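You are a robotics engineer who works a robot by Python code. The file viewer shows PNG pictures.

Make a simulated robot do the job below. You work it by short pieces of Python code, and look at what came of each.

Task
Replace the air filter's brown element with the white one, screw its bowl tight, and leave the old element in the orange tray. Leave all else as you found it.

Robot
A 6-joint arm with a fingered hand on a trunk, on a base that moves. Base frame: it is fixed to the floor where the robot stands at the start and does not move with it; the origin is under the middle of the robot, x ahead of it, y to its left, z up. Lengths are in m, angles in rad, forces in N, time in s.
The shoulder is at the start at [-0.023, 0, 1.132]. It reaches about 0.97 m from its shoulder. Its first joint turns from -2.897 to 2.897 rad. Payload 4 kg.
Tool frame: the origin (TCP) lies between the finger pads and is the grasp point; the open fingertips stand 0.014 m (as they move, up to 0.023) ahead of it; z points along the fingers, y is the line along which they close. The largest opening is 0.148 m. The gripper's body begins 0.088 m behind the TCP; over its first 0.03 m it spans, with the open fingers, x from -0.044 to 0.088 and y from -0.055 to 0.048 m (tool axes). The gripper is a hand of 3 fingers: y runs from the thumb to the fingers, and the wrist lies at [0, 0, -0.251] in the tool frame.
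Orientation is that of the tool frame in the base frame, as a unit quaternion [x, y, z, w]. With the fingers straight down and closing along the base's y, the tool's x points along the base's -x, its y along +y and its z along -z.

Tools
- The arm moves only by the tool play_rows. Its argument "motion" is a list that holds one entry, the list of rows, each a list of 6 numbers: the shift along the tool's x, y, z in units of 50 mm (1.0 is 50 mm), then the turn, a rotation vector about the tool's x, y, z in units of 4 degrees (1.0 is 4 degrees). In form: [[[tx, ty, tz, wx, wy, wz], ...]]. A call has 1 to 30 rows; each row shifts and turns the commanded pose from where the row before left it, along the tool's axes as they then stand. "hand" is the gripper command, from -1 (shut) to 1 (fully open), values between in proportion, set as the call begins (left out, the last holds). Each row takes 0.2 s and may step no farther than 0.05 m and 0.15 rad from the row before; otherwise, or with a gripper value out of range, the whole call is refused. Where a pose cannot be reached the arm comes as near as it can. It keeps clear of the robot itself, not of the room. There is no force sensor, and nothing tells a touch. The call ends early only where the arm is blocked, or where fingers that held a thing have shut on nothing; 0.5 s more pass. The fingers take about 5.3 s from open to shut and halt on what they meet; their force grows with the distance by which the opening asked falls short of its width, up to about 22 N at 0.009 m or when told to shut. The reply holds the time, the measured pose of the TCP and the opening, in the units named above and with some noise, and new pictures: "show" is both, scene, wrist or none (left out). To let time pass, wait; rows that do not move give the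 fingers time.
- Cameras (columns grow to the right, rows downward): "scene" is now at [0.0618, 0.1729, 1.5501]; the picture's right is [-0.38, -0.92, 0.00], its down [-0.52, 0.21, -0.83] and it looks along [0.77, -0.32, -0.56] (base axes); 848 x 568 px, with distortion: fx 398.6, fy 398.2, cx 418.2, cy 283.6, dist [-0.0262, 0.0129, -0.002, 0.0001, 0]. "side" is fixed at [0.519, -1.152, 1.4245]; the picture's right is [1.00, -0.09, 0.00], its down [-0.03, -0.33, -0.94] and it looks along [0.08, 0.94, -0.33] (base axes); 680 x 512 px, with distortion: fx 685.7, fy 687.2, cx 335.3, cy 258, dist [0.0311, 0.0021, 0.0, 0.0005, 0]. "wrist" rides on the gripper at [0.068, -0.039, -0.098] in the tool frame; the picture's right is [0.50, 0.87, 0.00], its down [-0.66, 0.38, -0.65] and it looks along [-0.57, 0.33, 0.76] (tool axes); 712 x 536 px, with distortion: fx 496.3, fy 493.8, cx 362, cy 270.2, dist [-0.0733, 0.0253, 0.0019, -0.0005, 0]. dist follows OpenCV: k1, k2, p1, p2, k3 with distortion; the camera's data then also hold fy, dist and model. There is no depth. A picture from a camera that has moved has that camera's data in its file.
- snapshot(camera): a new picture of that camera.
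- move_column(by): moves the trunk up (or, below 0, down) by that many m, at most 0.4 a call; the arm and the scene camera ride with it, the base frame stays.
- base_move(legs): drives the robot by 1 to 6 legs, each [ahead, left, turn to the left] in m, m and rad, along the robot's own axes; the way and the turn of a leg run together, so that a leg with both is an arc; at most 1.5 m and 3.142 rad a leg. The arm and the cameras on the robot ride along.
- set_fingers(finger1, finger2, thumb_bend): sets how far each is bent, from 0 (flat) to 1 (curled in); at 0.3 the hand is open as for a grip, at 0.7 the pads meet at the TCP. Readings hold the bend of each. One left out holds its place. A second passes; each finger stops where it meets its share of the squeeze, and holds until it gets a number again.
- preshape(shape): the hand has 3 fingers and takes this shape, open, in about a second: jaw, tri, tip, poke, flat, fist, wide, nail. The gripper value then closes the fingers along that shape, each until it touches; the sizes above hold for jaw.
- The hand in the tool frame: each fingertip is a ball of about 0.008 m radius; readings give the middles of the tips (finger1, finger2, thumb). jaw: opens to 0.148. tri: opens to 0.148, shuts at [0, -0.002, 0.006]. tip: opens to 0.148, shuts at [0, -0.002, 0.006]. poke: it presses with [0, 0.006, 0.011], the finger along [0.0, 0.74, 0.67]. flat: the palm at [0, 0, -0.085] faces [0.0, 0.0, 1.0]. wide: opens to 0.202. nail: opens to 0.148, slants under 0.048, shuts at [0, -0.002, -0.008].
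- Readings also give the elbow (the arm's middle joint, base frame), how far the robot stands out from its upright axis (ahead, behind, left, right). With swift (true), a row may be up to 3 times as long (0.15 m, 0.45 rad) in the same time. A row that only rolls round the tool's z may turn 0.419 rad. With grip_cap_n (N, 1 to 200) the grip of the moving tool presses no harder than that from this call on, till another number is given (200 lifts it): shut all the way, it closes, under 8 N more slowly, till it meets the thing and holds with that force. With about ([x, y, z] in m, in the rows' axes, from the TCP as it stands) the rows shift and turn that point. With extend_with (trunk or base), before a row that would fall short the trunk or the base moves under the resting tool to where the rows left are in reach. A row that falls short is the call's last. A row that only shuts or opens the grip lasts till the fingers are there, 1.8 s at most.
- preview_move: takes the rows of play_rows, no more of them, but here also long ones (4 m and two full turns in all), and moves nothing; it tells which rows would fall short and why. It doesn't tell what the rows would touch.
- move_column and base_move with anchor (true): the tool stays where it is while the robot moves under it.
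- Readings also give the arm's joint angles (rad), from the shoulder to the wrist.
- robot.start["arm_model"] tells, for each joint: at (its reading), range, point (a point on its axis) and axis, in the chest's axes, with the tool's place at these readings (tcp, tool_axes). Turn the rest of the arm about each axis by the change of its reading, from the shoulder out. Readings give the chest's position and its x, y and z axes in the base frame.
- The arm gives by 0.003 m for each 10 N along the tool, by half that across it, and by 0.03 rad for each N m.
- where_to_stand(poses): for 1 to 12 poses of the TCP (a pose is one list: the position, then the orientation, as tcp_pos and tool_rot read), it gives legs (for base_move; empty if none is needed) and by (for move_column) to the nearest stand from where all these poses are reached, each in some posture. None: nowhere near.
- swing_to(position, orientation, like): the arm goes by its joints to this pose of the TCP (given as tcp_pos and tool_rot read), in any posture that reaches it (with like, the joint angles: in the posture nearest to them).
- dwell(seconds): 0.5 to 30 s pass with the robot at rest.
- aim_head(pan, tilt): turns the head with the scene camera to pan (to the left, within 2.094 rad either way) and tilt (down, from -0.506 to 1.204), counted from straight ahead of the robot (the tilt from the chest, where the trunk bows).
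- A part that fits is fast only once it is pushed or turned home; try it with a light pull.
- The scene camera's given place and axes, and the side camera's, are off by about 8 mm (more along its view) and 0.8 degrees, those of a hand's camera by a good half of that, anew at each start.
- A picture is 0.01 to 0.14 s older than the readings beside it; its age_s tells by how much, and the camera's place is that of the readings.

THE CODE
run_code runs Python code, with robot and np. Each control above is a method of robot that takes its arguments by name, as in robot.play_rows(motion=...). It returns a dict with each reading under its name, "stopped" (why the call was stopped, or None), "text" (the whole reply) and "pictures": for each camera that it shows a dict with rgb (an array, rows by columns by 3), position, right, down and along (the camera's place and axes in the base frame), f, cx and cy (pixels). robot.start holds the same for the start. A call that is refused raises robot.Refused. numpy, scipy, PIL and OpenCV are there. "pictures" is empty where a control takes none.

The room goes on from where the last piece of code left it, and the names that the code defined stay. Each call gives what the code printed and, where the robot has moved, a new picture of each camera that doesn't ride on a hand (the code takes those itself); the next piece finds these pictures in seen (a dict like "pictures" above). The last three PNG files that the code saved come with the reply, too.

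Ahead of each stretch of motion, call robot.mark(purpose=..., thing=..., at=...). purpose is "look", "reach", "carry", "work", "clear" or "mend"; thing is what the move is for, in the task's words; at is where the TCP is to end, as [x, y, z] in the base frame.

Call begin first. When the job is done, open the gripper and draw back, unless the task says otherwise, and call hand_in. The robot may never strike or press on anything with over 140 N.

Request:
begin()

```text
The code runs in /workdir/runs/start0.
time_s: 0.0
tcp_pos: [0.317, -0.1366, 1.1021]
tool_rot: [0.0, 1.0, 0.0, 0.0]
grip_width: 0.1478
shape: jaw
bend: [0.3, 0.3, 0.3]
fingertips: [[0.0713, 0.0411, 0.0065], [-0.0702, 0.0401, 0.0056], [0.0001, -0.082, 0.0058]]
joint angles: [0.417, -0.075, 0.0, 2.091, 0.059, 1.012, -2.016]
elbow: [0.0342, -0.0051, 1.5048]
trunk travel left (down, up): [-0.281, 0.036]
robot x, y, heading: [-0.0003, -0.0005, 0.001]
stands out: [0.4, 0.273, 0.361, 0.26]
chest position: [-0.0522, -0.0007, 1.1359]
chest axes: [[0.9921, 0.0, -0.1257], [0.0, 1.0, 0.0], [0.1257, 0.0, 0.9921]]
head pan, tilt: [-0.391, 0.592]
at 0 s; pictures: scene, side
```

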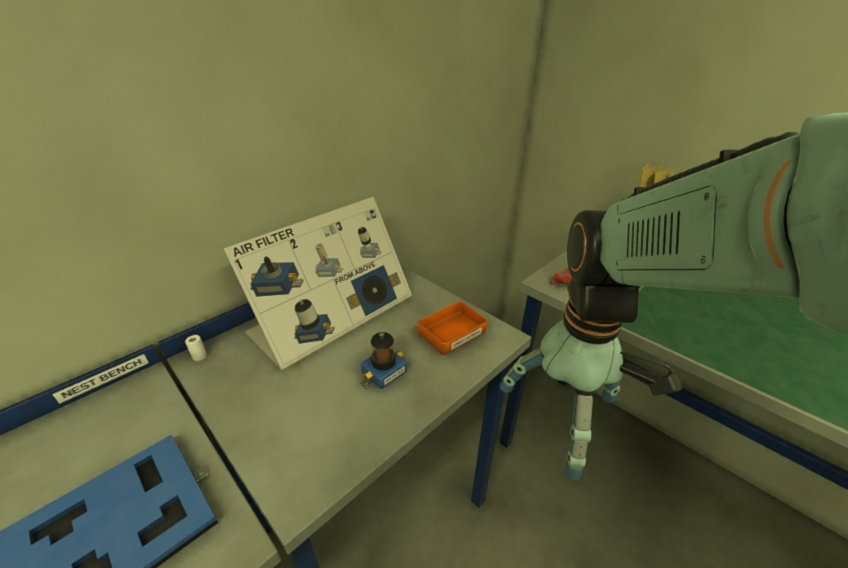

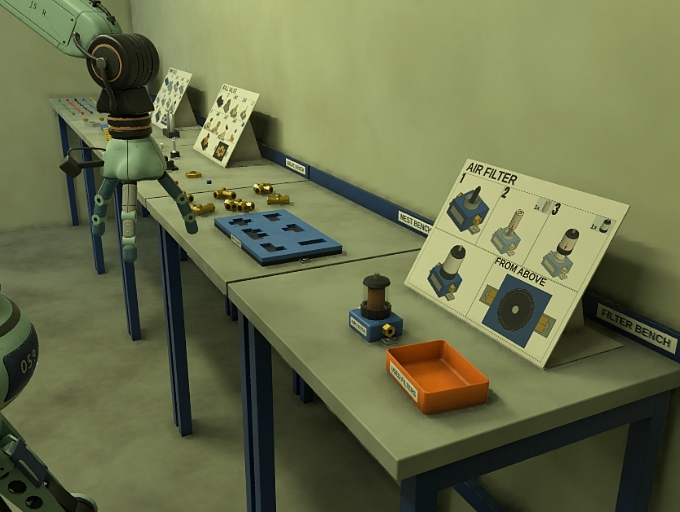

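```python
from PIL import Image
import cv2, json
print(robot.start.keys())
print(robot.start['arm_model'])
P=robot.start['pictures']
for k,v in P.items():
    print(k,{a:b for a,b in v.items() if a!='rgb'})
def crop(p,box,s,name):
    im=Image.fromarray(p['rgb']).crop(box)
    im=im.resize((im.width*s,im.height*s),Image.BICUBIC); im.save(name)
crop(P['scene'],(210,185,430,400),5,'a.png')
crop(P['side'],(330,150,650,430),4,'b.png')
w=robot.snapshot(camera='wrist')
print(w.keys())
Image.fromarray(w['pictures']['wrist']['rgb']).save('c.png')
```

```text
dict_keys(['stopped', 'text', 'time_s', 'tcp_pos', 'tool_rot', 'grip_width', 'shape', 'bend', 'fingertips', 'joint angles', 'elbow', 'trunk travel left (down, up)', 'robot x, y, heading', 'stands out', 'chest position', 'chest axes', 'head pan, tilt', 'pictures', 'arm_model'])
{'at': [0.41713, -0.07557, 0.0, 2.09003, 0.05986, 1.01247, -2.01655], 'range': [[-2.86234, 2.86234], [-1.46608, 2.05949], [0.0, 0.0], [0.03491, 2.56563], [-2.86234, 2.86234], [-2.00713, 2.00713], [-3.00197, 3.00197]], 'point': [[0.03, 0.0, -0.1675], [0.03, 0.0, 0.0], [0.0223, 0.0034, 0.112], [0.0388, -0.0039, 0.3762], [0.1451, -0.051, 0.3631], [0.3391, -0.137, 0.2621], [0.3479, -0.137, 0.1927]], 'axis': [[0.0, 0.0, -1.0], [0.4051, 0.9143, 0.0], [0.0, 0.0, 0.0], [0.4051, 0.9143, 0.0], [0.8257, -0.3659, -0.4294], [0.4279, 0.9022, 0.054], [0.1256, -0.0002, -0.9921]], 'slides': [False, False, False, False, False, False, False], 'tcp': [0.3706, -0.137, 0.0135], 'tool_axes': [[-0.9921, 0.0001, -0.1256], [0.0001, 1.0, -0.0002], [0.1256, -0.0002, -0.9921]]}
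scene {'position': array([0.0618, 0.1729, 1.5501]), 'right': array([-0.3814, -0.9244,  0.    ]), 'down': array([-0.5158,  0.2128, -0.8298]), 'along': array([ 0.7671, -0.3165, -0.558 ]), 'f': 398.6, 'cx': 418.2, 'cy': 283.6, 'fy': 398.2, 'dist': array([-0.0262,  0.0129, -0.002 ,  0.0001,  0.    ]), 'model': 'radial', 'age_s': 0.093}
wrist {'position': array([ 0.248 , -0.1762,  1.2002]), 'right': array([-0.4996,  0.8663,  0.    ]), 'down': array([0.6544, 0.3774, 0.6552]), 'along': array([ 0.5676,  0.3274, -0.7555]), 'f': 496.3, 'cx': 362.0, 'cy': 270.2, 'fy': 493.8, 'dist': array([-0.0733,  0.0253,  0.0019, -0.0005,  0.    ]), 'model': 'radial', 'age_s': 0.102}
side {'position': array([ 0.519 , -1.152 ,  1.4245]), 'right': array([ 0.9961, -0.0888,  0.    ]), 'down': array([-0.0291, -0.3268, -0.9447]), 'along': array([ 0.0839,  0.9409, -0.328 ]), 'f': 685.7, 'cx': 335.3, 'cy': 258.0, 'fy': 687.2, 'dist': array([0.0311, 0.0021, 0.    , 0.0005, 0.    ]), 'model': 'radial', 'age_s': 0.085}
dict_keys(['stopped', 'text', 'taken', 'pictures'])
at 0 s; pictures: a.png, b.png, c.png
```

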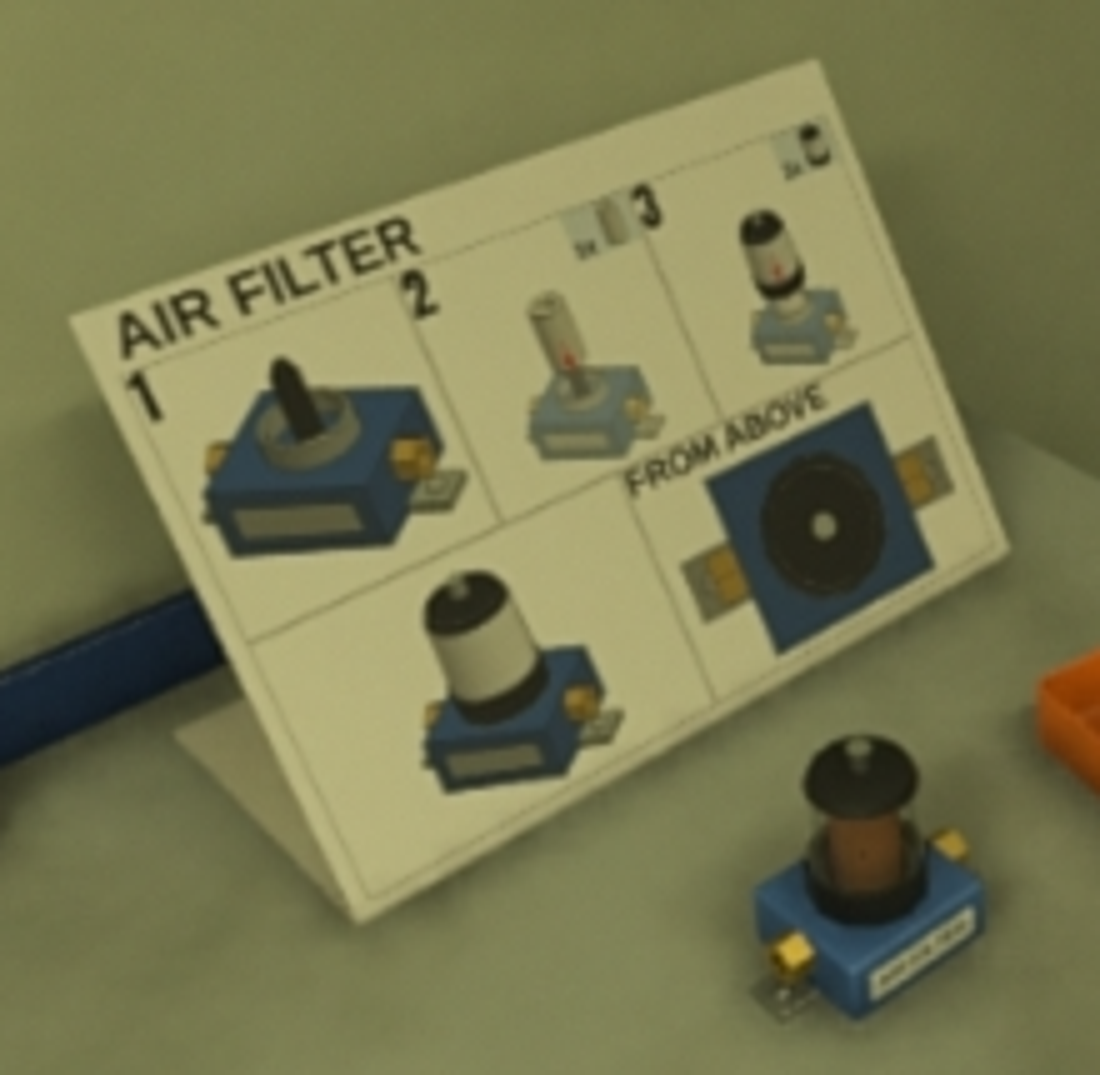

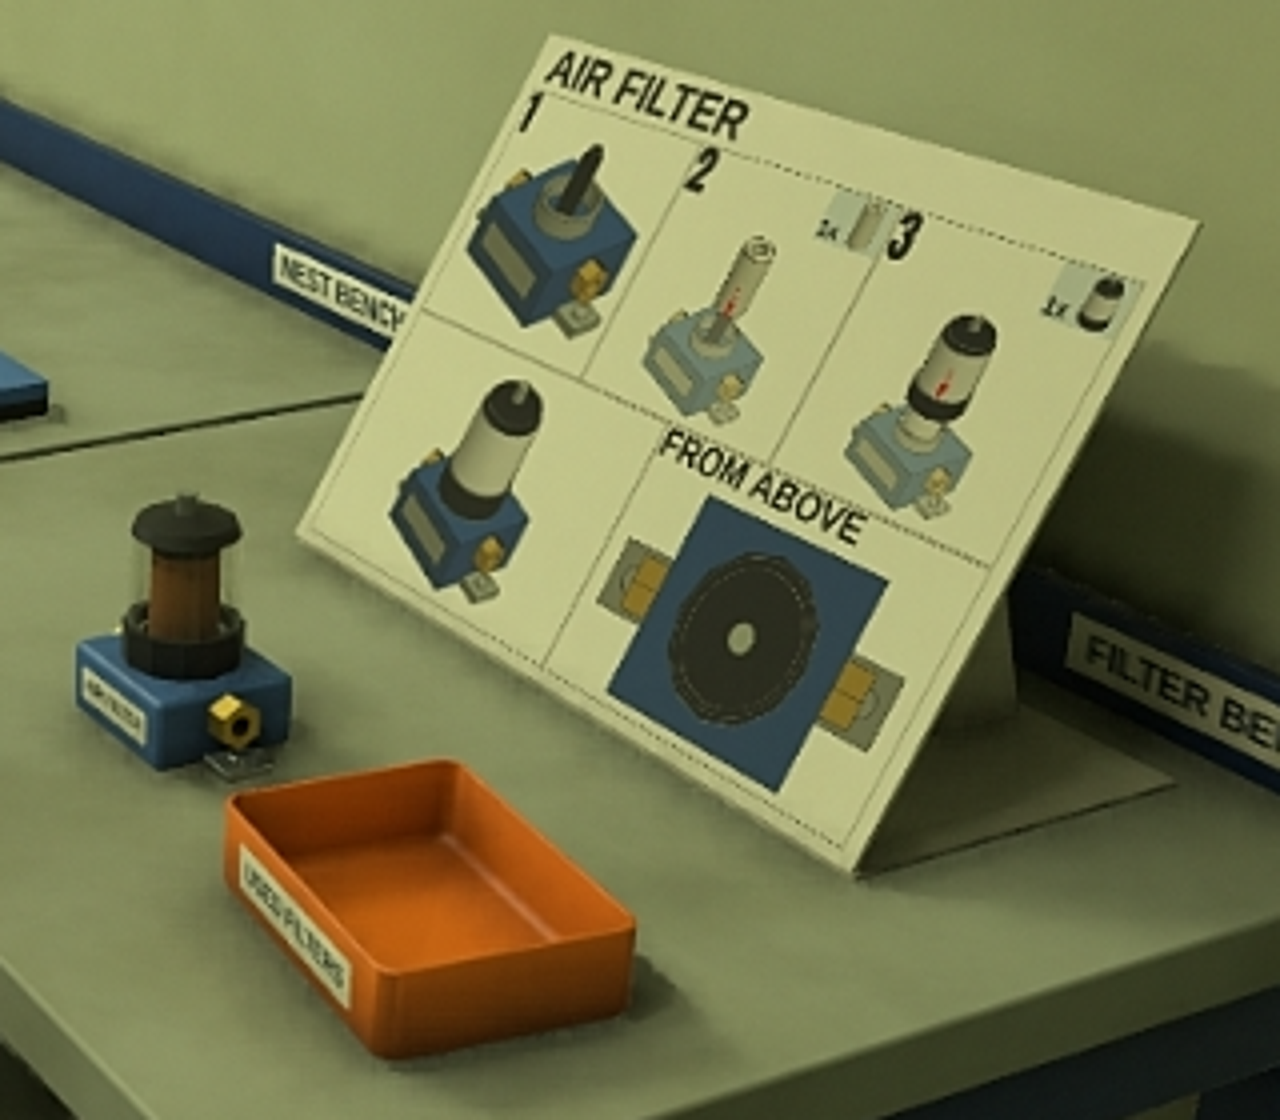

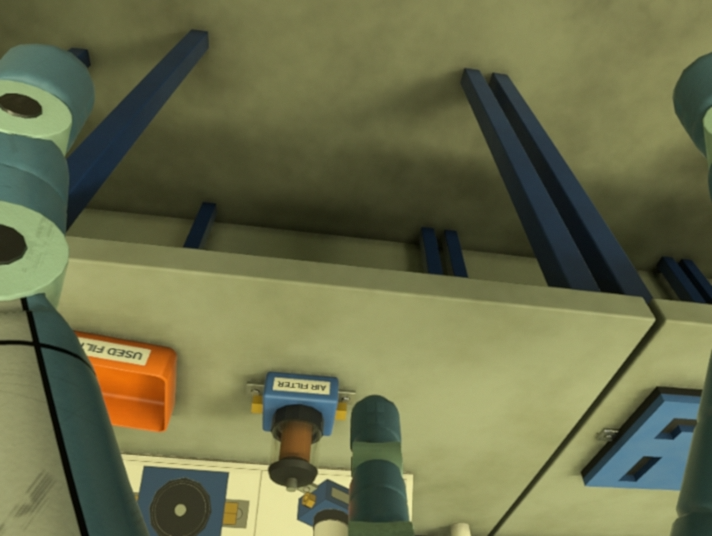

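```python
from scipy.spatial.transform import Rotation as Rot
def KD(p): return np.array([[p['f'],0,p['cx']],[0,p.get('fy',p['f']),p['cy']],[0,0,1.]]), np.array(p.get('dist',np.zeros(5)),float)
def Rc(p):
    R=np.array([p['right'],p['down'],p['along']],float).T
    u,s,vt=np.linalg.svd(R); return u@vt
def ray(p,uv):
    K,D=KD(p)
    n=cv2.undistortPoints(np.array([[uv]],float),K,D)[0,0]
    d=Rc(p)@np.array([n[0],n[1],1.]); return np.array(p['position'],float),d/np.linalg.norm(d)
def proj(p,X):
    K,D=KD(p); X=np.atleast_2d(np.array(X,float))
    c=(X-p['position'])@Rc(p)
    return cv2.projectPoints(c,np.zeros(3),np.zeros(3),K,D)[0][:,0]
def tri(*obs):
    A=np.zeros((3,3));b=np.zeros(3)
    for p,uv in obs:
        o,d=ray(p,uv); M=np.eye(3)-np.outer(d,d); A+=M;b+=M@o
    X=np.linalg.solve(A,b)
    return X,[np.round(proj(p,X)[0]-uv,1) for p,uv in obs]
def onz(p,uv,z):
    o,d=ray(p,uv); return o+d*(z-o[2])/d[2]
def gcrop(p,box,s,name,step=10,pts=None,gain=1.0):
    from PIL import ImageDraw
    rgb=p['rgb'] if isinstance(p,dict) else p
    rgb=(255*(rgb/255.)**(1/gain)).astype(np.uint8)
    im=Image.fromarray(rgb).crop(box)
    im=im.resize((im.width*s,im.height*s),Image.BICUBIC); d=ImageDraw.Draw(im)
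    for u in range((box[0]//step+1)*step,box[2],step):
        x=(u-box[0]+.5)*s; d.line([(x,0),(x,8)],fill='cyan'); d.text((x-8,10),str(u),fill='cyan')
    for v in range((box[1]//step+1)*step,box[3],step):
        y=(v-box[1]+.5)*s; d.line([(0,y),(8,y)],fill='cyan'); d.text((10,y-5),str(v),fill='cyan')
    if pts is not None:
        for u,v in pts:
            x=(u-box[0]+.5)*s;y=(v-box[1]+.5)*s; d.ellipse([x-1,y-1,x+1,y+1],fill='red')
    if name: im.save(name)
    return im
np.set_printoptions(precision=4,suppress=True,linewidth=150)
S0,D0,W0=P['scene'],P['side'],P['wrist']
gcrop(S0,(350,295,500,400),8,'a.png',gain=1.3)
gcrop(D0,(340,265,500,425),7,'b.png',gain=1.3)
gcrop(W0,(235,360,375,500),8,'c.png',gain=1.3)
```

```text
at 0 s; pictures: a.png, b.png, c.png
```

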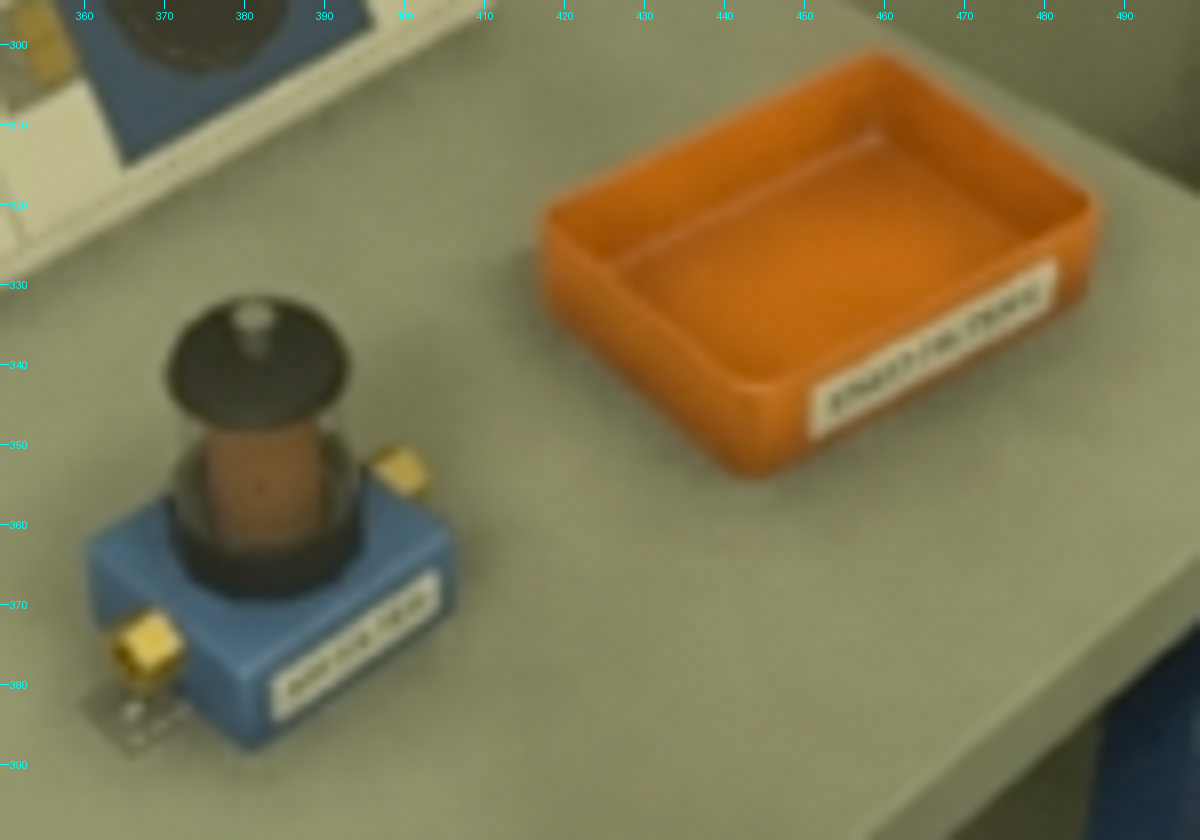

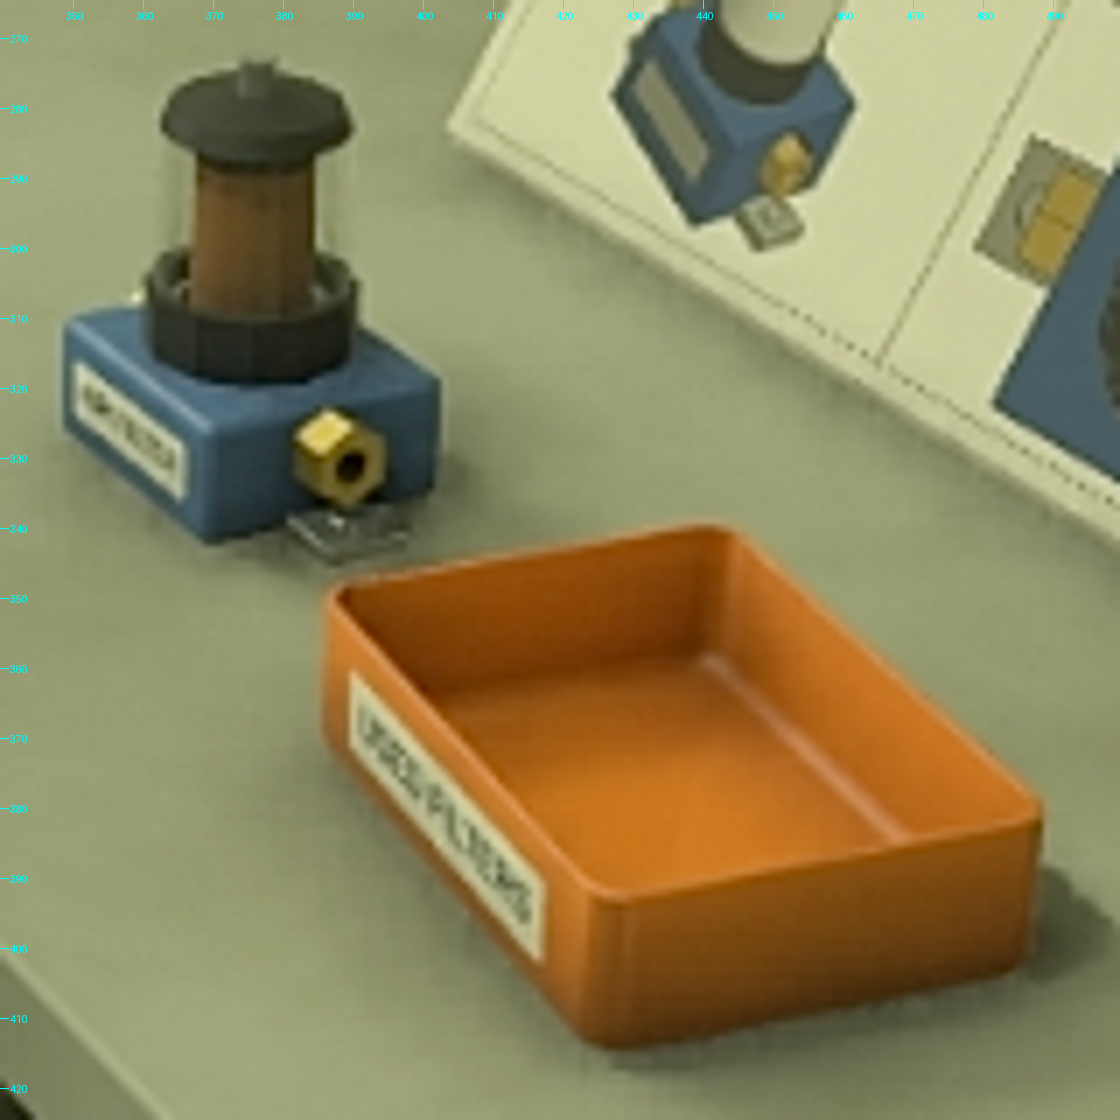

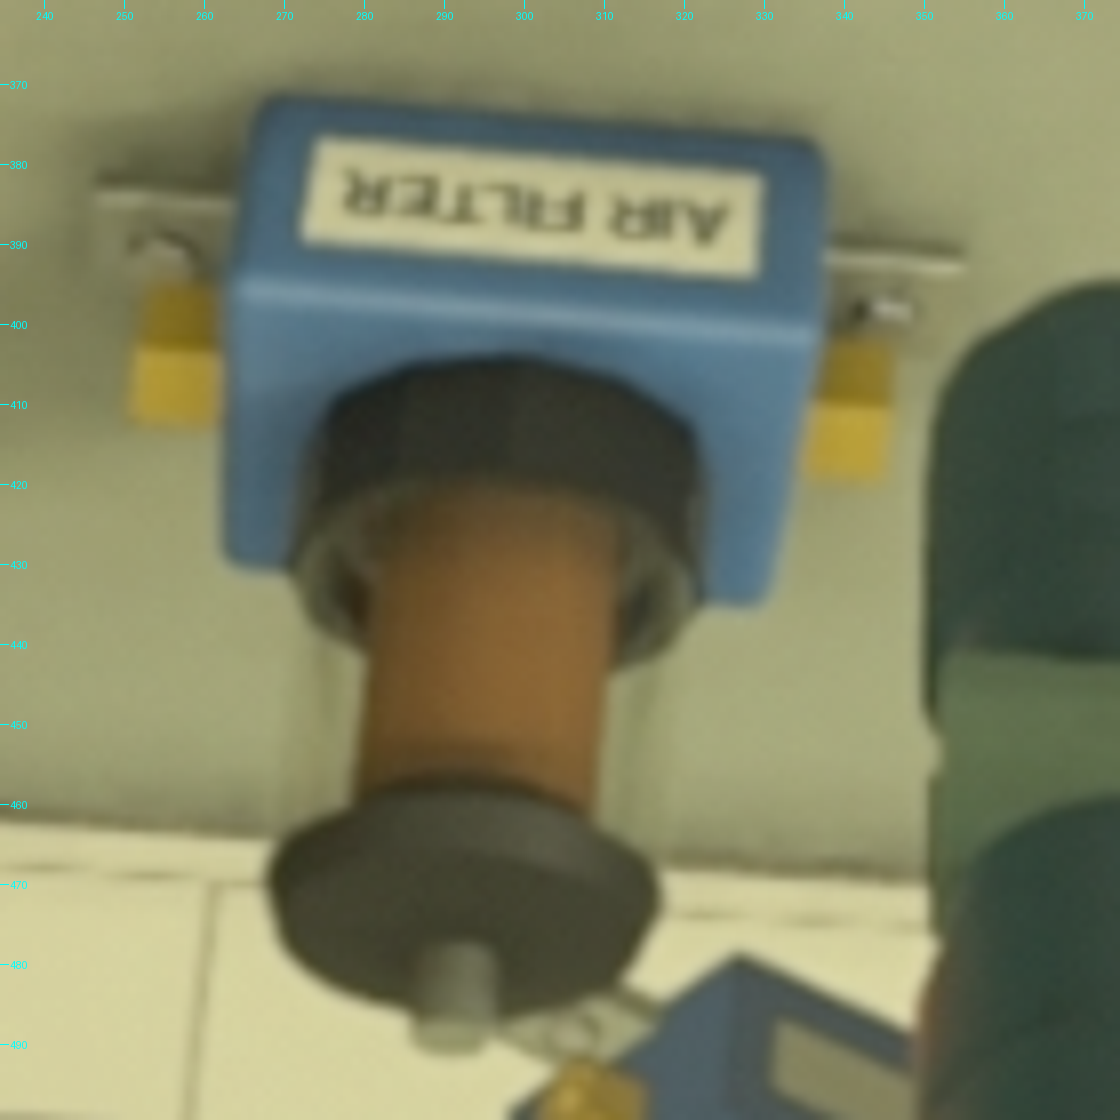

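```python
feat={
'nub':[(S0,(381,334)),(D0,(376.3,273.6)),(W0,(291,488.5))],
'lab_TL':[(S0,(383.4,379.2)),(D0,(350.2,316)),(W0,(329,394))],
'lab_BL':[(S0,(383.8,384.8)),(D0,(350.2,324.4)),(W0,(330,381.3))],
'lab_TR':[(S0,(404.2,365.4)),(D0,(366,327.5)),(W0,(272,389.5))],
'lab_BR':[(S0,(404.3,371)),(D0,(366,336.2)),(W0,(274,376.5))],
'box_botR':[(D0,(369.5,342.3)),(W0,(267.5,371.5))],
'box_botL':[(S0,(380.8,388.5)),(D0,(348.5,326.5)),(W0,(337,377.5))],
'tray_FL':[(S0,(444,342.5)),(D0,(386.5,349))],
'tray_FR':[(S0,(486.8,319.5)),(D0,(426,393))],
'tray_BR':[(S0,(459.5,301)),(D0,(488,380))],
'tray_BL':[(S0,(417.5,321)),(D0,(443,339.5))],
'bench_FR':[(S0,(531,337)),(D0,(398,460))],
'bench_FL':[(S0,(285,546)),(D0,(227,284)),(W0,(655,318))],
'card_BL':[(S0,(281.5,369)),(D0,(403.5,283.5))],
'card_BR':[(S0,(411.5,294.5)),(D0,(543,368))],
'card_TL':[(S0,(223.5,248)),(D0,(467,158.5))],
'card_TR':[(S0,(373,196.5)),(D0,(630,205))],
}
F={}
for k,o in feat.items():
    F[k],e=tri(*o); print(k,F[k],e)
gcrop(S0,(165,315,235,385),12,'a.png',gain=1.)
gcrop(W0,(400,470,520,536),8,'b.png',gain=1.)
```

```text
nub [0.6932 0.0004 0.9847] [array([-0.7, -0.7]), array([-1.7,  3.1]), array([-0.9,  5. ])]
lab_TL [0.6473 0.0142 0.8971] [array([-0.5, -0.9]), array([-1.9,  2.8]), array([0. , 4.1])]
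lab_BL [0.6473 0.0145 0.8801] [array([-0.6, -1.1]), array([-2. ,  2.7]), array([-0. ,  3.5])]
lab_TR [ 0.6689 -0.0416  0.8981] [array([-0.8, -1.1]), array([-2.4,  3.2]), array([-0.5,  4.1])]
lab_BR [ 0.669  -0.0414  0.8809] [array([-0.8, -1.4]), array([-2.5,  3.2]), array([-0.2,  3.6])]
box_botR [ 0.6769 -0.0467  0.8726] [array([-1.3,  2.4]), array([-0.1,  4.6])]
box_botL [0.6455 0.022  0.873 ] [array([-0.4, -1. ]), array([-1.7,  2.4]), array([0.2, 3.1])]
tray_FL [ 0.69   -0.1504  0.9127] [array([-0.7, -1.3]), array([-1.6,  1.5])]
tray_FR [ 0.7265 -0.2889  0.9107] [array([-0.5, -0.8]), array([-1.2,  1.1])]
tray_BR [ 0.8259 -0.2618  0.9108] [array([-0.6, -1.3]), array([-1.7,  1.8])]
tray_BL [ 0.7901 -0.1237  0.9118] [array([-0.7, -1.6]), array([-1.7,  1.9])]
bench_FR [ 0.6671 -0.3876  0.869 ] [array([-1.1, -1.5]), array([-2.7,  2.2])]
bench_FL [0.4043 0.2564 0.8724] [array([ 0.2, -4.8]), array([-1.4,  3.7]), array([7.1, 3.7])]
card_BL [0.7861 0.2177 0.8795] [array([-0.9, -2.3]), array([-1.7,  2. ])]
card_BR [ 0.9491 -0.1705  0.8763] [array([-0.5, -1.2]), array([-1.5,  1.8])]
card_TL [0.9268 0.2754 1.1379] [array([-0.8, -2.5]), array([-1.2,  2.4])]
card_TR [ 1.0896 -0.1139  1.135 ] [array([-0.3, -1.4]), array([-1.1,  2.1])]
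at 0 s; pictures: a.png, b.png
```

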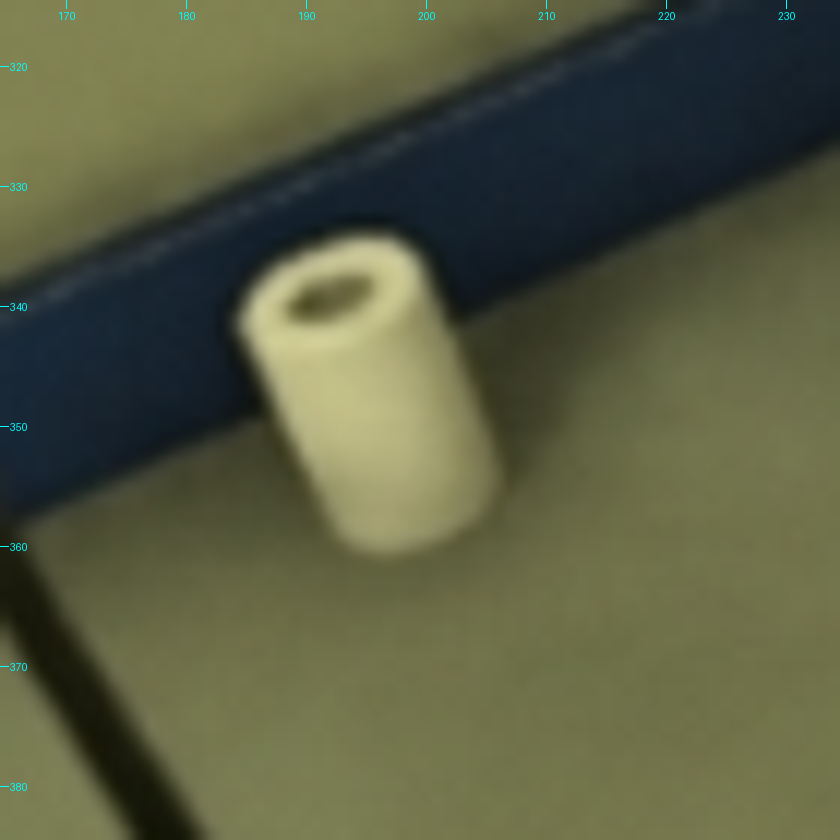

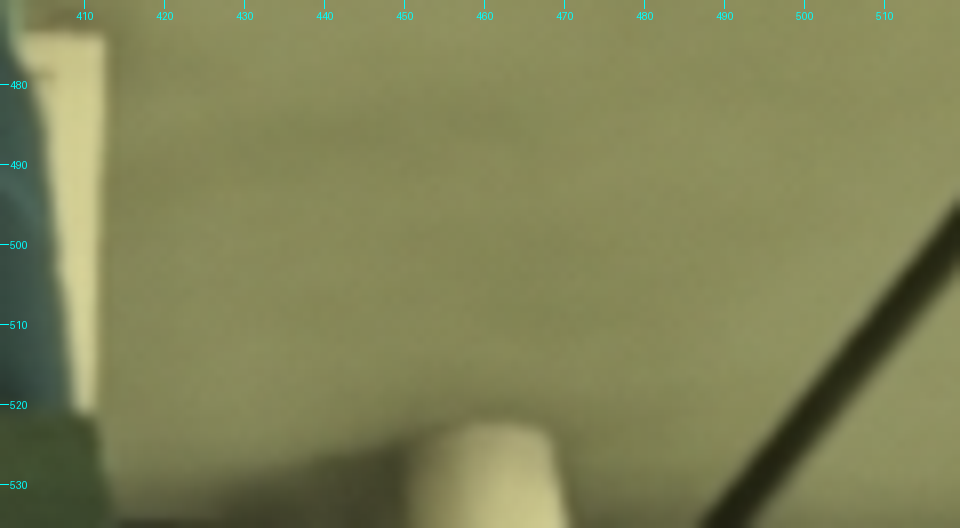

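```python
ZT=0.872
eb=onz(S0,(199,355.5),ZT);print('white base',eb)
for h in (0.05,0.055,0.06,0.065): print(h,onz(S0,(192,339),ZT+h))
print('dia',np.linalg.norm(onz(S0,(184.2,342),ZT+.06)-onz(S0,(199.8,336.5),ZT+.06)))
print('rail',onz(S0,(166,358),ZT),onz(S0,(235,327),ZT),onz(S0,(157,345),ZT+.04))
# sizes from side camera
dd=(F['nub']-D0['position'])@D0['along'];print(dd,dd/685.7)
for n,px in (('cap',27.5),('collar',30),('elem',17),('nub',5.5)): print(n,px*dd/685.7)
e=F['bench_FL']-F['bench_FR'];print(np.degrees(np.arctan2(e[1],e[0]))-90)
c=F['nub']
for z in np.arange(0.87,0.995,0.01): print(round(z,3),proj(D0,[c[0],c[1],z])[0]+[1.9,-3],proj(W0,[c[0],c[1],z])[0]+[0.5,-4.5])
def Rdown(yaw):  # yaw about base z, 0 = start orientation
    return Rot.from_euler('z',yaw)*Rot.from_quat([0,1,0,0])
poses=[list(p)+list(Rdown(y).as_quat()) for p,y in [([0.693,0,0.95],0),([0.693,0,1.08],0),([0.758,-0.206,0.92],0),([eb[0],eb[1],0.91],0),([eb[0],eb[1],1.05],0)]]
print(robot.where_to_stand(poses=poses))
print(robot.where_to_stand(poses=poses[:3]))
print(robot.where_to_stand(poses=poses[:2]))
```

```text
white base [0.9068 0.3975 0.872 ]
0.05 [0.911  0.3985 0.922 ]
0.055 [0.9043 0.3967 0.927 ]
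0.06 [0.8975 0.3949 0.932 ]
0.065 [0.8907 0.3931 0.937 ]
dia 0.03352229045164513
rail [0.9273 0.4712 0.872 ] [0.9877 0.3131 0.872 ] [0.9324 0.4779 0.912 ]
1.2431978089722675 0.0018130345763048964
cap 0.04985845084838465
collar 0.05439103728914688
elem 0.03082158779718324
nub 0.009971690169676929
22.200837735766413
0.87 [375.3294 331.3263] [301.2252 390.128 ]
0.88 [375.4251 326.4349] [300.4181 397.5977]
0.89 [375.5214 321.5191] [299.5913 405.2626]
0.9 [375.6184 316.5785] [298.7441 413.1297]
0.91 [375.716 311.613] [297.8759 421.2065]
0.92 [375.8143 306.6222] [296.9858 429.5007]
0.93 [375.9133 301.606 ] [296.0731 438.0205]
0.94 [376.0129 296.564 ] [295.137  446.7744]
0.95 [376.1132 291.4962] [294.1765 455.7715]
0.96 [376.2142 286.4021] [293.1908 465.0212]
0.97 [376.3159 281.2815] [292.1788 474.5336]
0.98 [376.4183 276.1342] [291.1395 484.3192]
0.99 [376.5214 270.96  ] [290.0718 494.3893]
{'stopped': None, 'text': 'legs: None\nby: None', 'legs': None, 'by': None, 'pictures': {}}
{'stopped': None, 'text': 'legs: [[0.225, -0.075, 0.0]]\nby: 0.0', 'legs': [[0.225, -0.075, 0.0]], 'by': 0.0, 'pictures': {}}
{'stopped': None, 'text': 'legs: [[0.225, 0.0, 0.0]]\nby: 0.0', 'legs': [[0.225, 0.0, 0.0]], 'by': 0.0, 'pictures': {}}
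at 0 s; pictures: scene, side
```

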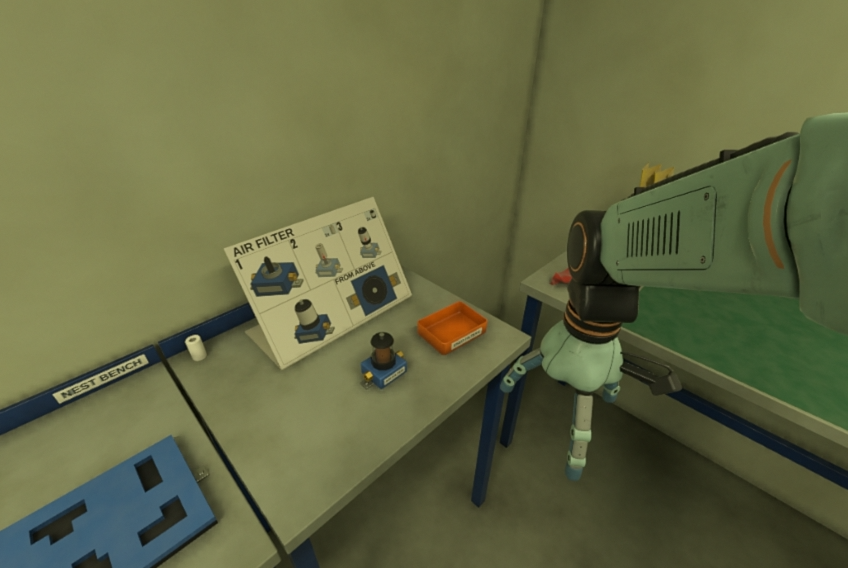

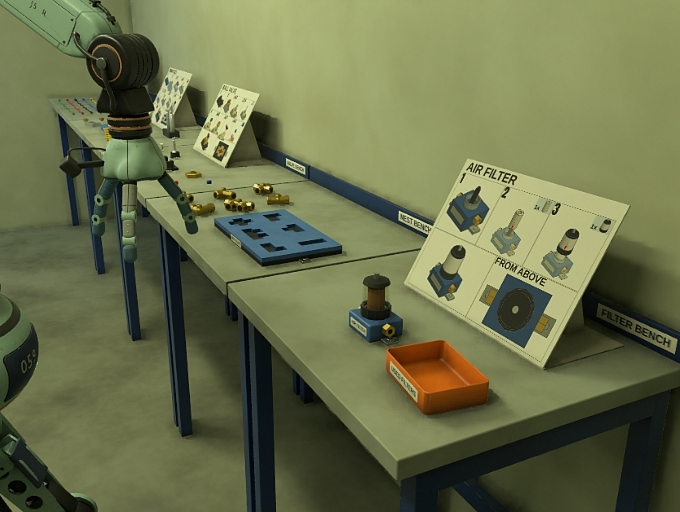

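```python
th=np.radians(22.2); nb=np.array([np.cos(th),np.sin(th),0]); lb=np.array([-np.sin(th),np.cos(th),0])
for tilt in (0,10,20,30,45):
  for yaw in (th,):
    R=Rot.from_rotvec(-lb*np.radians(tilt))*Rdown(yaw)
    r=robot.where_to_stand(poses=[[eb[0],eb[1],0.91]+list(R.as_quat()),[eb[0],eb[1],0.98]+list(R.as_quat())])
    print(tilt,R.apply([0,0,1]),r['legs'],r['by'])
AM=robot.start['arm_model']
def fk(q):
    T=np.eye(4)
    for i in range(7):
        a=np.array(AM['axis'][i]); 
        if np.linalg.norm(a)<.5: continue
        p=np.array(AM['point'][i]); R=Rot.from_rotvec(a/np.linalg.norm(a)*(q[i]-AM['at'][i])).as_matrix()
        M=np.eye(4);M[:3,:3]=R;M[:3,3]=p-R@p;T=T@M
    return T[:3,:3]@AM['tcp']+T[:3,3], T[:3,:3]@np.array(AM['tool_axes']).T
print(fk(robot.start['joint angles']))
pts=np.array(AM['point']);print(np.linalg.norm(pts[3]-pts[1]),np.linalg.norm(pts[5]-pts[3]))
for uv in [(35,345),(0,290),(95,505),(20,440)]:
    o,d=ray(D0,uv); print(uv,o+d*(0-o[1])/d[1], o+d*(-0.1-o[1])/d[1])
gcrop(D0,(0,0,340,512),2,'a.png',step=50,gain=1.5)
gcrop(D0,(50,80,220,280),5,'b.png',step=20,gain=1.5)
```

```text
0 [ 0.  0. -1.] [[0.675, 0.0, 0.0], [0.0, 0.0, 1.047]] -0.2
10 [ 0.1608  0.0656 -0.9848] [[0.675, 0.0, 0.0], [0.0, 0.0, 1.047]] -0.2
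20 [ 0.3167  0.1292 -0.9397] [[0.45, -0.075, 0.0]] -0.1
30 [ 0.4629  0.1889 -0.866 ] [[0.45, -0.075, 0.0]] -0.1
45 [ 0.6547  0.2672 -0.7071] [[0.3, 0.0, 0.0]] 0.0
(array([ 0.3703, -0.137 ,  0.0129]), array([[-0.9923,  0.0002,  0.1243],
       [ 0.0001,  1.    , -0.0004],
       [-0.1243, -0.0004, -0.9923]]))
0.376323119140985 0.3477276376706344
(35, 345) [0.0851 0.     0.8759] [ 0.1228 -0.1     0.9235]
(0, 290) [0.042  0.     0.9825] [ 0.0834 -0.1     1.0209]
(95, 505) [0.1512 0.     0.5287] [ 0.1831 -0.1     0.6064]
(20, 440) [0.0326 0.     0.6834] [ 0.0749 -0.1     0.7477]
at 0 s; pictures: scene, side, a.png, b.png
```

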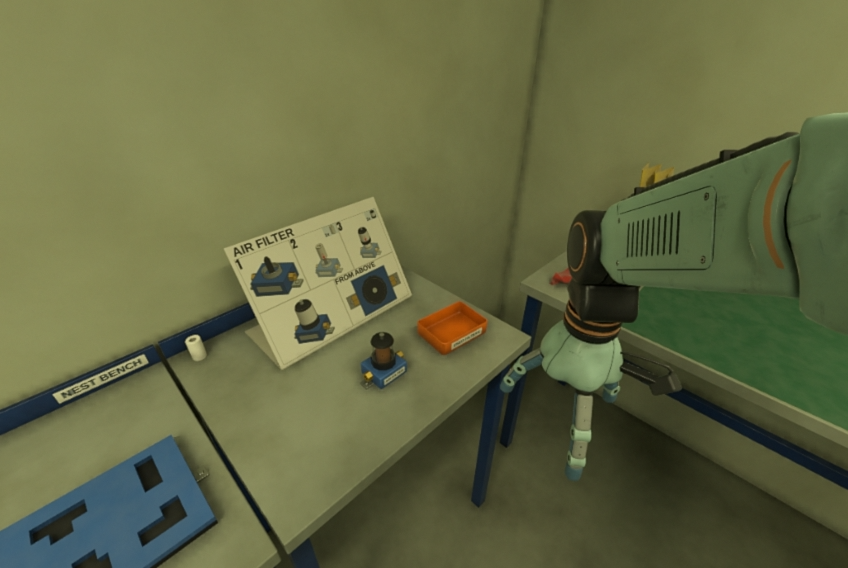

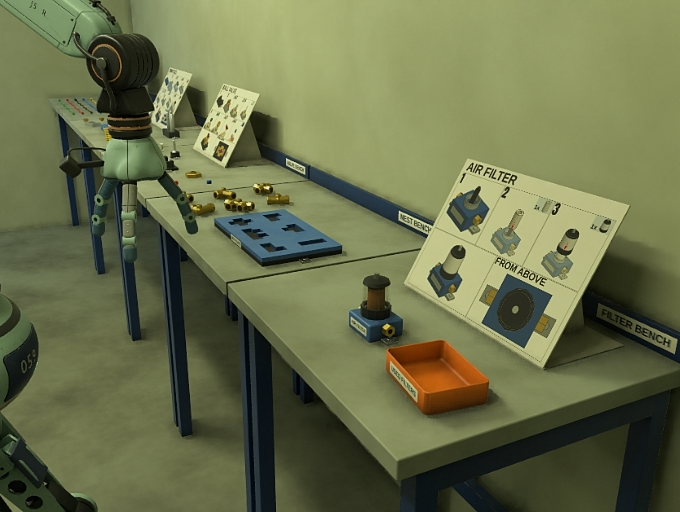

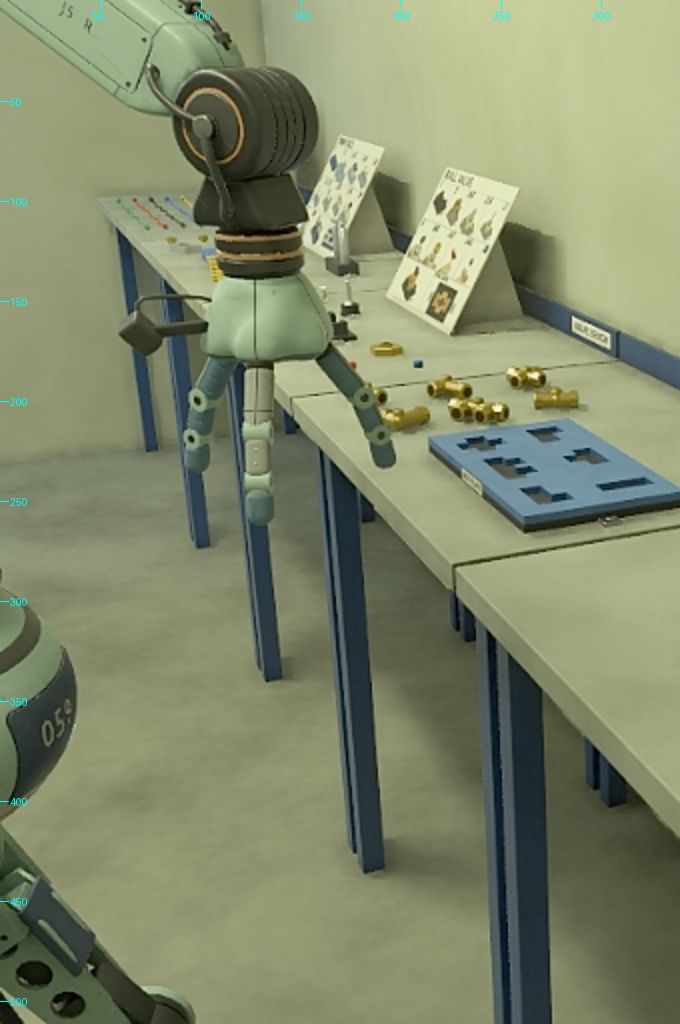

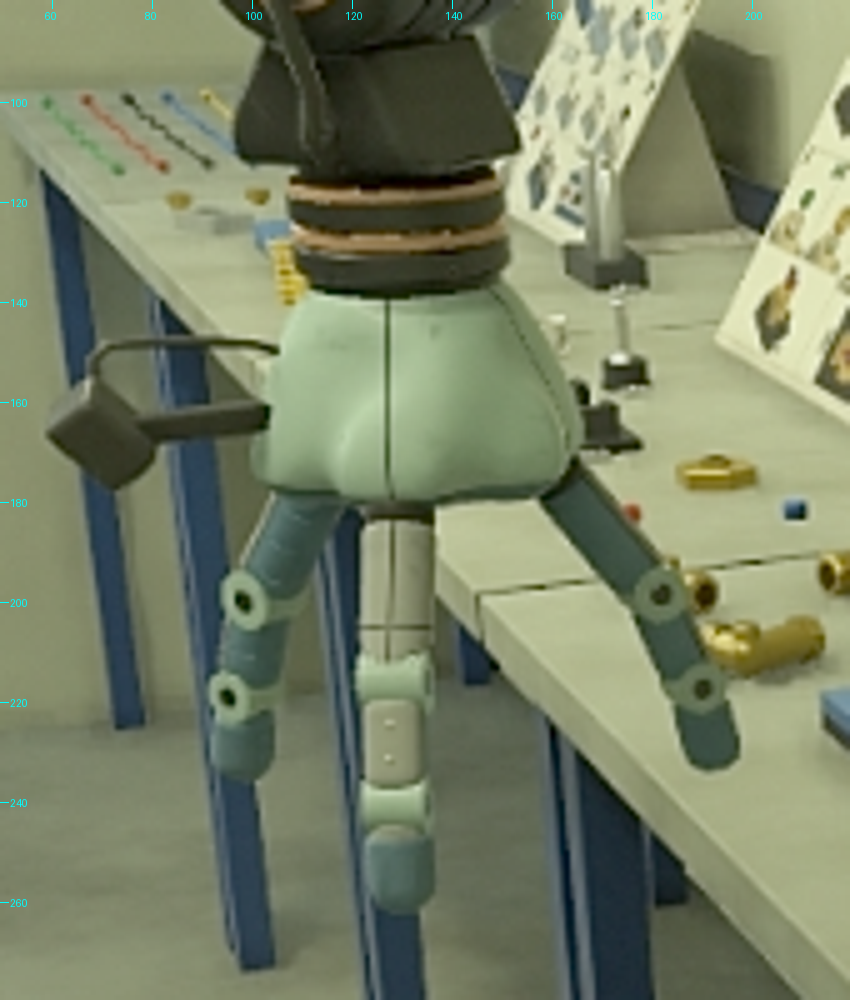

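```python
cur=robot.start
def pose(r=None):
    r=r or cur
    return np.array(r['tcp_pos'],float),Rot.from_quat(r['tool_rot'])
def row(p0,R0,p1,R1):
    return list(R0.inv().apply(np.array(p1)-p0)/0.05)+list((R0.inv()*R1).as_rotvec()/np.radians(4))
p0,R0=pose()
for x in (0.6,0.65,0.68,0.70,0.72,0.75,0.8,0.85,0.9):
    r=robot.preview_move(motion=[[row(p0,R0,[x,0,0.93],R0)]]); print(x,r['text'])
# legs
print('FR leg',tri((S0,(479,505)),(W0,(200,33))))
print(onz(S0,(479,506),0),onz(W0,(200,31),0),onz(W0,(470,69),0),onz(W0,(499,73),0))
for X in (onz(S0,(479,506),0),onz(W0,(190,30),0),onz(W0,(208,32),0),onz(W0,(463,69),0),onz(W0,(479,69),0),onz(W0,(492,73),0),onz(W0,(507,74),0)): print(X@nb,X@lb)
for k in F: print(k,round(F[k]@nb,3),round(F[k]@lb,3))
print('green table',tri((S0,(521,284)),(S0,(521,284))) if 0 else [onz(S0,uv,0.87) for uv in ((521,284),(848,432))],onz(S0,(506,446),0))
```

```text
0.6 every row is in reach
fingertips at the last pose, as now bent (base frame): [[0.529, 0.04, 0.924], [0.671, 0.04, 0.924], [0.6, -0.083, 0.924]]
0.65 every row is in reach
fingertips at the last pose, as now bent (base frame): [[0.579, 0.04, 0.924], [0.721, 0.04, 0.924], [0.65, -0.083, 0.924]]
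0.68 every row is in reach
fingertips at the last pose, as now bent (base frame): [[0.609, 0.04, 0.924], [0.751, 0.04, 0.924], [0.68, -0.083, 0.924]]
0.7 every row is in reach
fingertips at the last pose, as now bent (base frame): [[0.629, 0.04, 0.924], [0.771, 0.04, 0.924], [0.7, -0.083, 0.924]]
0.72 would fall short: row 1 (row 1: the arm is stretched; short by 0.024 m and 0.0 rad; no clear posture reaches the last pose from here; it does with the base 0.1 m ahead and 0.0 to the left; it does with the tool turned by [0.367, -0.367, 0.0] rad about the base axes; with extend_with the robot looks for a place from which the rows are in reach)
fingertips at the last pose, as now bent (base frame): [[0.649, 0.04, 0.924], [0.791, 0.04, 0.924], [0.72, -0.083, 0.924]]
0.75 would fall short: row 1 (row 1: the arm is stretched; short by 0.058 m and 0.0 rad; no clear posture reaches the last pose from here; it does with the base 0.2 m ahead and 0.0 to the left; it does with the tool turned by [0.0, -0.524, 0.0] rad about the base axes; with extend_with the robot looks for a place from which the rows are in reach)
fingertips at the last pose, as now bent (base frame): [[0.679, 0.04, 0.924], [0.821, 0.04, 0.924], [0.75, -0.083, 0.924]]
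0.8 would fall short: row 1 (row 1: the arm is stretched; short by 0.115 m and 0.0 rad; no clear posture reaches the last pose from here; it does with the base 0.2 m ahead and 0.0 to the left; with extend_with the robot looks for a place from which the rows are in reach)
fingertips at the last pose, as now bent (base frame): [[0.729, 0.04, 0.924], [0.871, 0.04, 0.924], [0.8, -0.083, 0.924]]
0.85 would fall short: row 1 (row 1: the arm is stretched; short by 0.169 m and 0.0 rad; no clear posture reaches the last pose from here; it does with the base 0.3 m ahead and 0.0 to the left; with extend_with the robot looks for a place from which the rows are in reach)
fingertips at the last pose, as now bent (base frame): [[0.779, 0.04, 0.924], [0.921, 0.04, 0.924], [0.85, -0.083, 0.924]]
0.9 would fall short: row 1 (row 1: the arm is stretched; short by 0.223 m and 0.0 rad; no clear posture reaches the last pose from here; it does with the base 0.3 m ahead and 0.0 to the left; with extend_with the robot looks for a place from which the rows are in reach)
fingertips at the last pose, as now bent (base frame): [[0.829, 0.04, 0.924], [0.971, 0.04, 0.924], [0.9, -0.083, 0.924]]
FR leg (array([ 0.7037, -0.3428, -0.0076]), [array([-0.7, -1.4]), array([ 0.6, -2.3])])
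[ 0.6916 -0.3385  0.    ] [ 0.7022 -0.3428  0.    ] [0.4647 0.2475 0.    ] [0.4365 0.3138 0.    ]
0.5124455693325929 -0.5747234052910956
0.5210791420146189 -0.6055188085831714
0.5207109911963008 -0.5644439579012948
0.5262466530788332 0.03688566137124183
0.5205431097396693 0.07496972845211658
0.5252160248366394 0.10879924164899814
0.5220666322300171 0.1455745994659803
nub 0.642 -0.262
lab_TL 0.605 -0.231
lab_BL 0.605 -0.231
lab_TR 0.604 -0.291
lab_BR 0.604 -0.291
box_botR 0.609 -0.299
box_botL 0.606 -0.224
tray_FL 0.582 -0.4
tray_FR 0.563 -0.542
tray_BR 0.666 -0.554
tray_BL 0.685 -0.413
bench_FR 0.471 -0.611
bench_FL 0.471 0.085
card_BL 0.81 -0.095
card_BR 0.814 -0.516
card_TL 0.962 -0.095
card_TR 0.966 -0.517
green table [array([ 0.8746, -0.5025,  0.87  ]), array([ 0.1818, -0.7967,  0.87  ])] [ 0.873  -0.5754  0.    ]
at 0 s; pictures: scene, side
```

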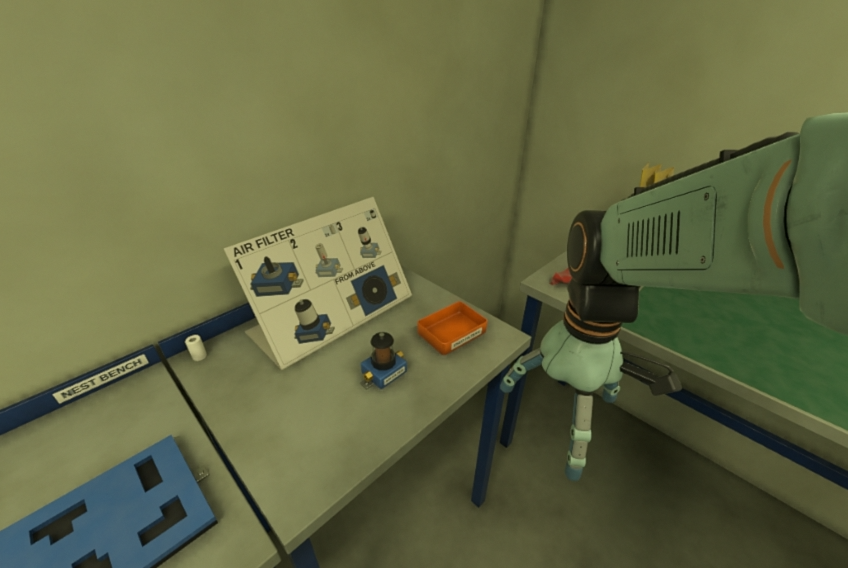

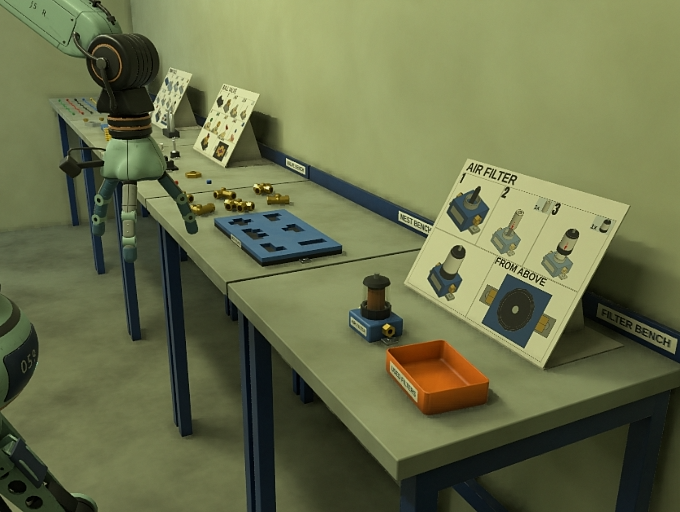

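```python
robot.mark(purpose='look',thing='room for the base at the air filter bench',at=list(cur['tcp_pos']))
cur=robot.aim_head(pan=-0.42,tilt=1.05)
print(cur['text'])
S1=cur['pictures']['scene']
pts=[proj(S1,[0.27*np.cos(a),0.27*np.sin(a),0.2])[0] for a in np.linspace(-1.5,1.5,30)]
gcrop(S1,(0,200,848,568),2,'a.png',step=50,gain=1.6,pts=pts)
```

```text
time_s: 1.3
tcp_pos: [0.317, -0.1366, 1.1021]
tool_rot: [0.0, 1.0, 0.0, 0.0]
grip_width: 0.1478
shape: jaw
bend: [0.3, 0.3, 0.3]
fingertips: [[0.0713, 0.0411, 0.0065], [-0.0702, 0.0401, 0.0056], [0.0001, -0.082, 0.0058]]
joint angles: [0.417, -0.075, 0.0, 2.091, 0.059, 1.012, -2.016]
elbow: [0.0342, -0.0051, 1.5048]
trunk travel left (down, up): [-0.281, 0.036]
robot x, y, heading: [-0.0003, -0.0005, 0.001]
stands out: [0.4, 0.273, 0.351, 0.26]
chest position: [-0.0522, -0.0007, 1.1359]
chest axes: [[0.9921, 0.0, -0.1257], [0.0, 1.0, 0.0], [0.1257, 0.0, 0.9921]]
head pan, tilt: [-0.422, 1.051]
at 1 s; pictures: scene, side, a.png
```

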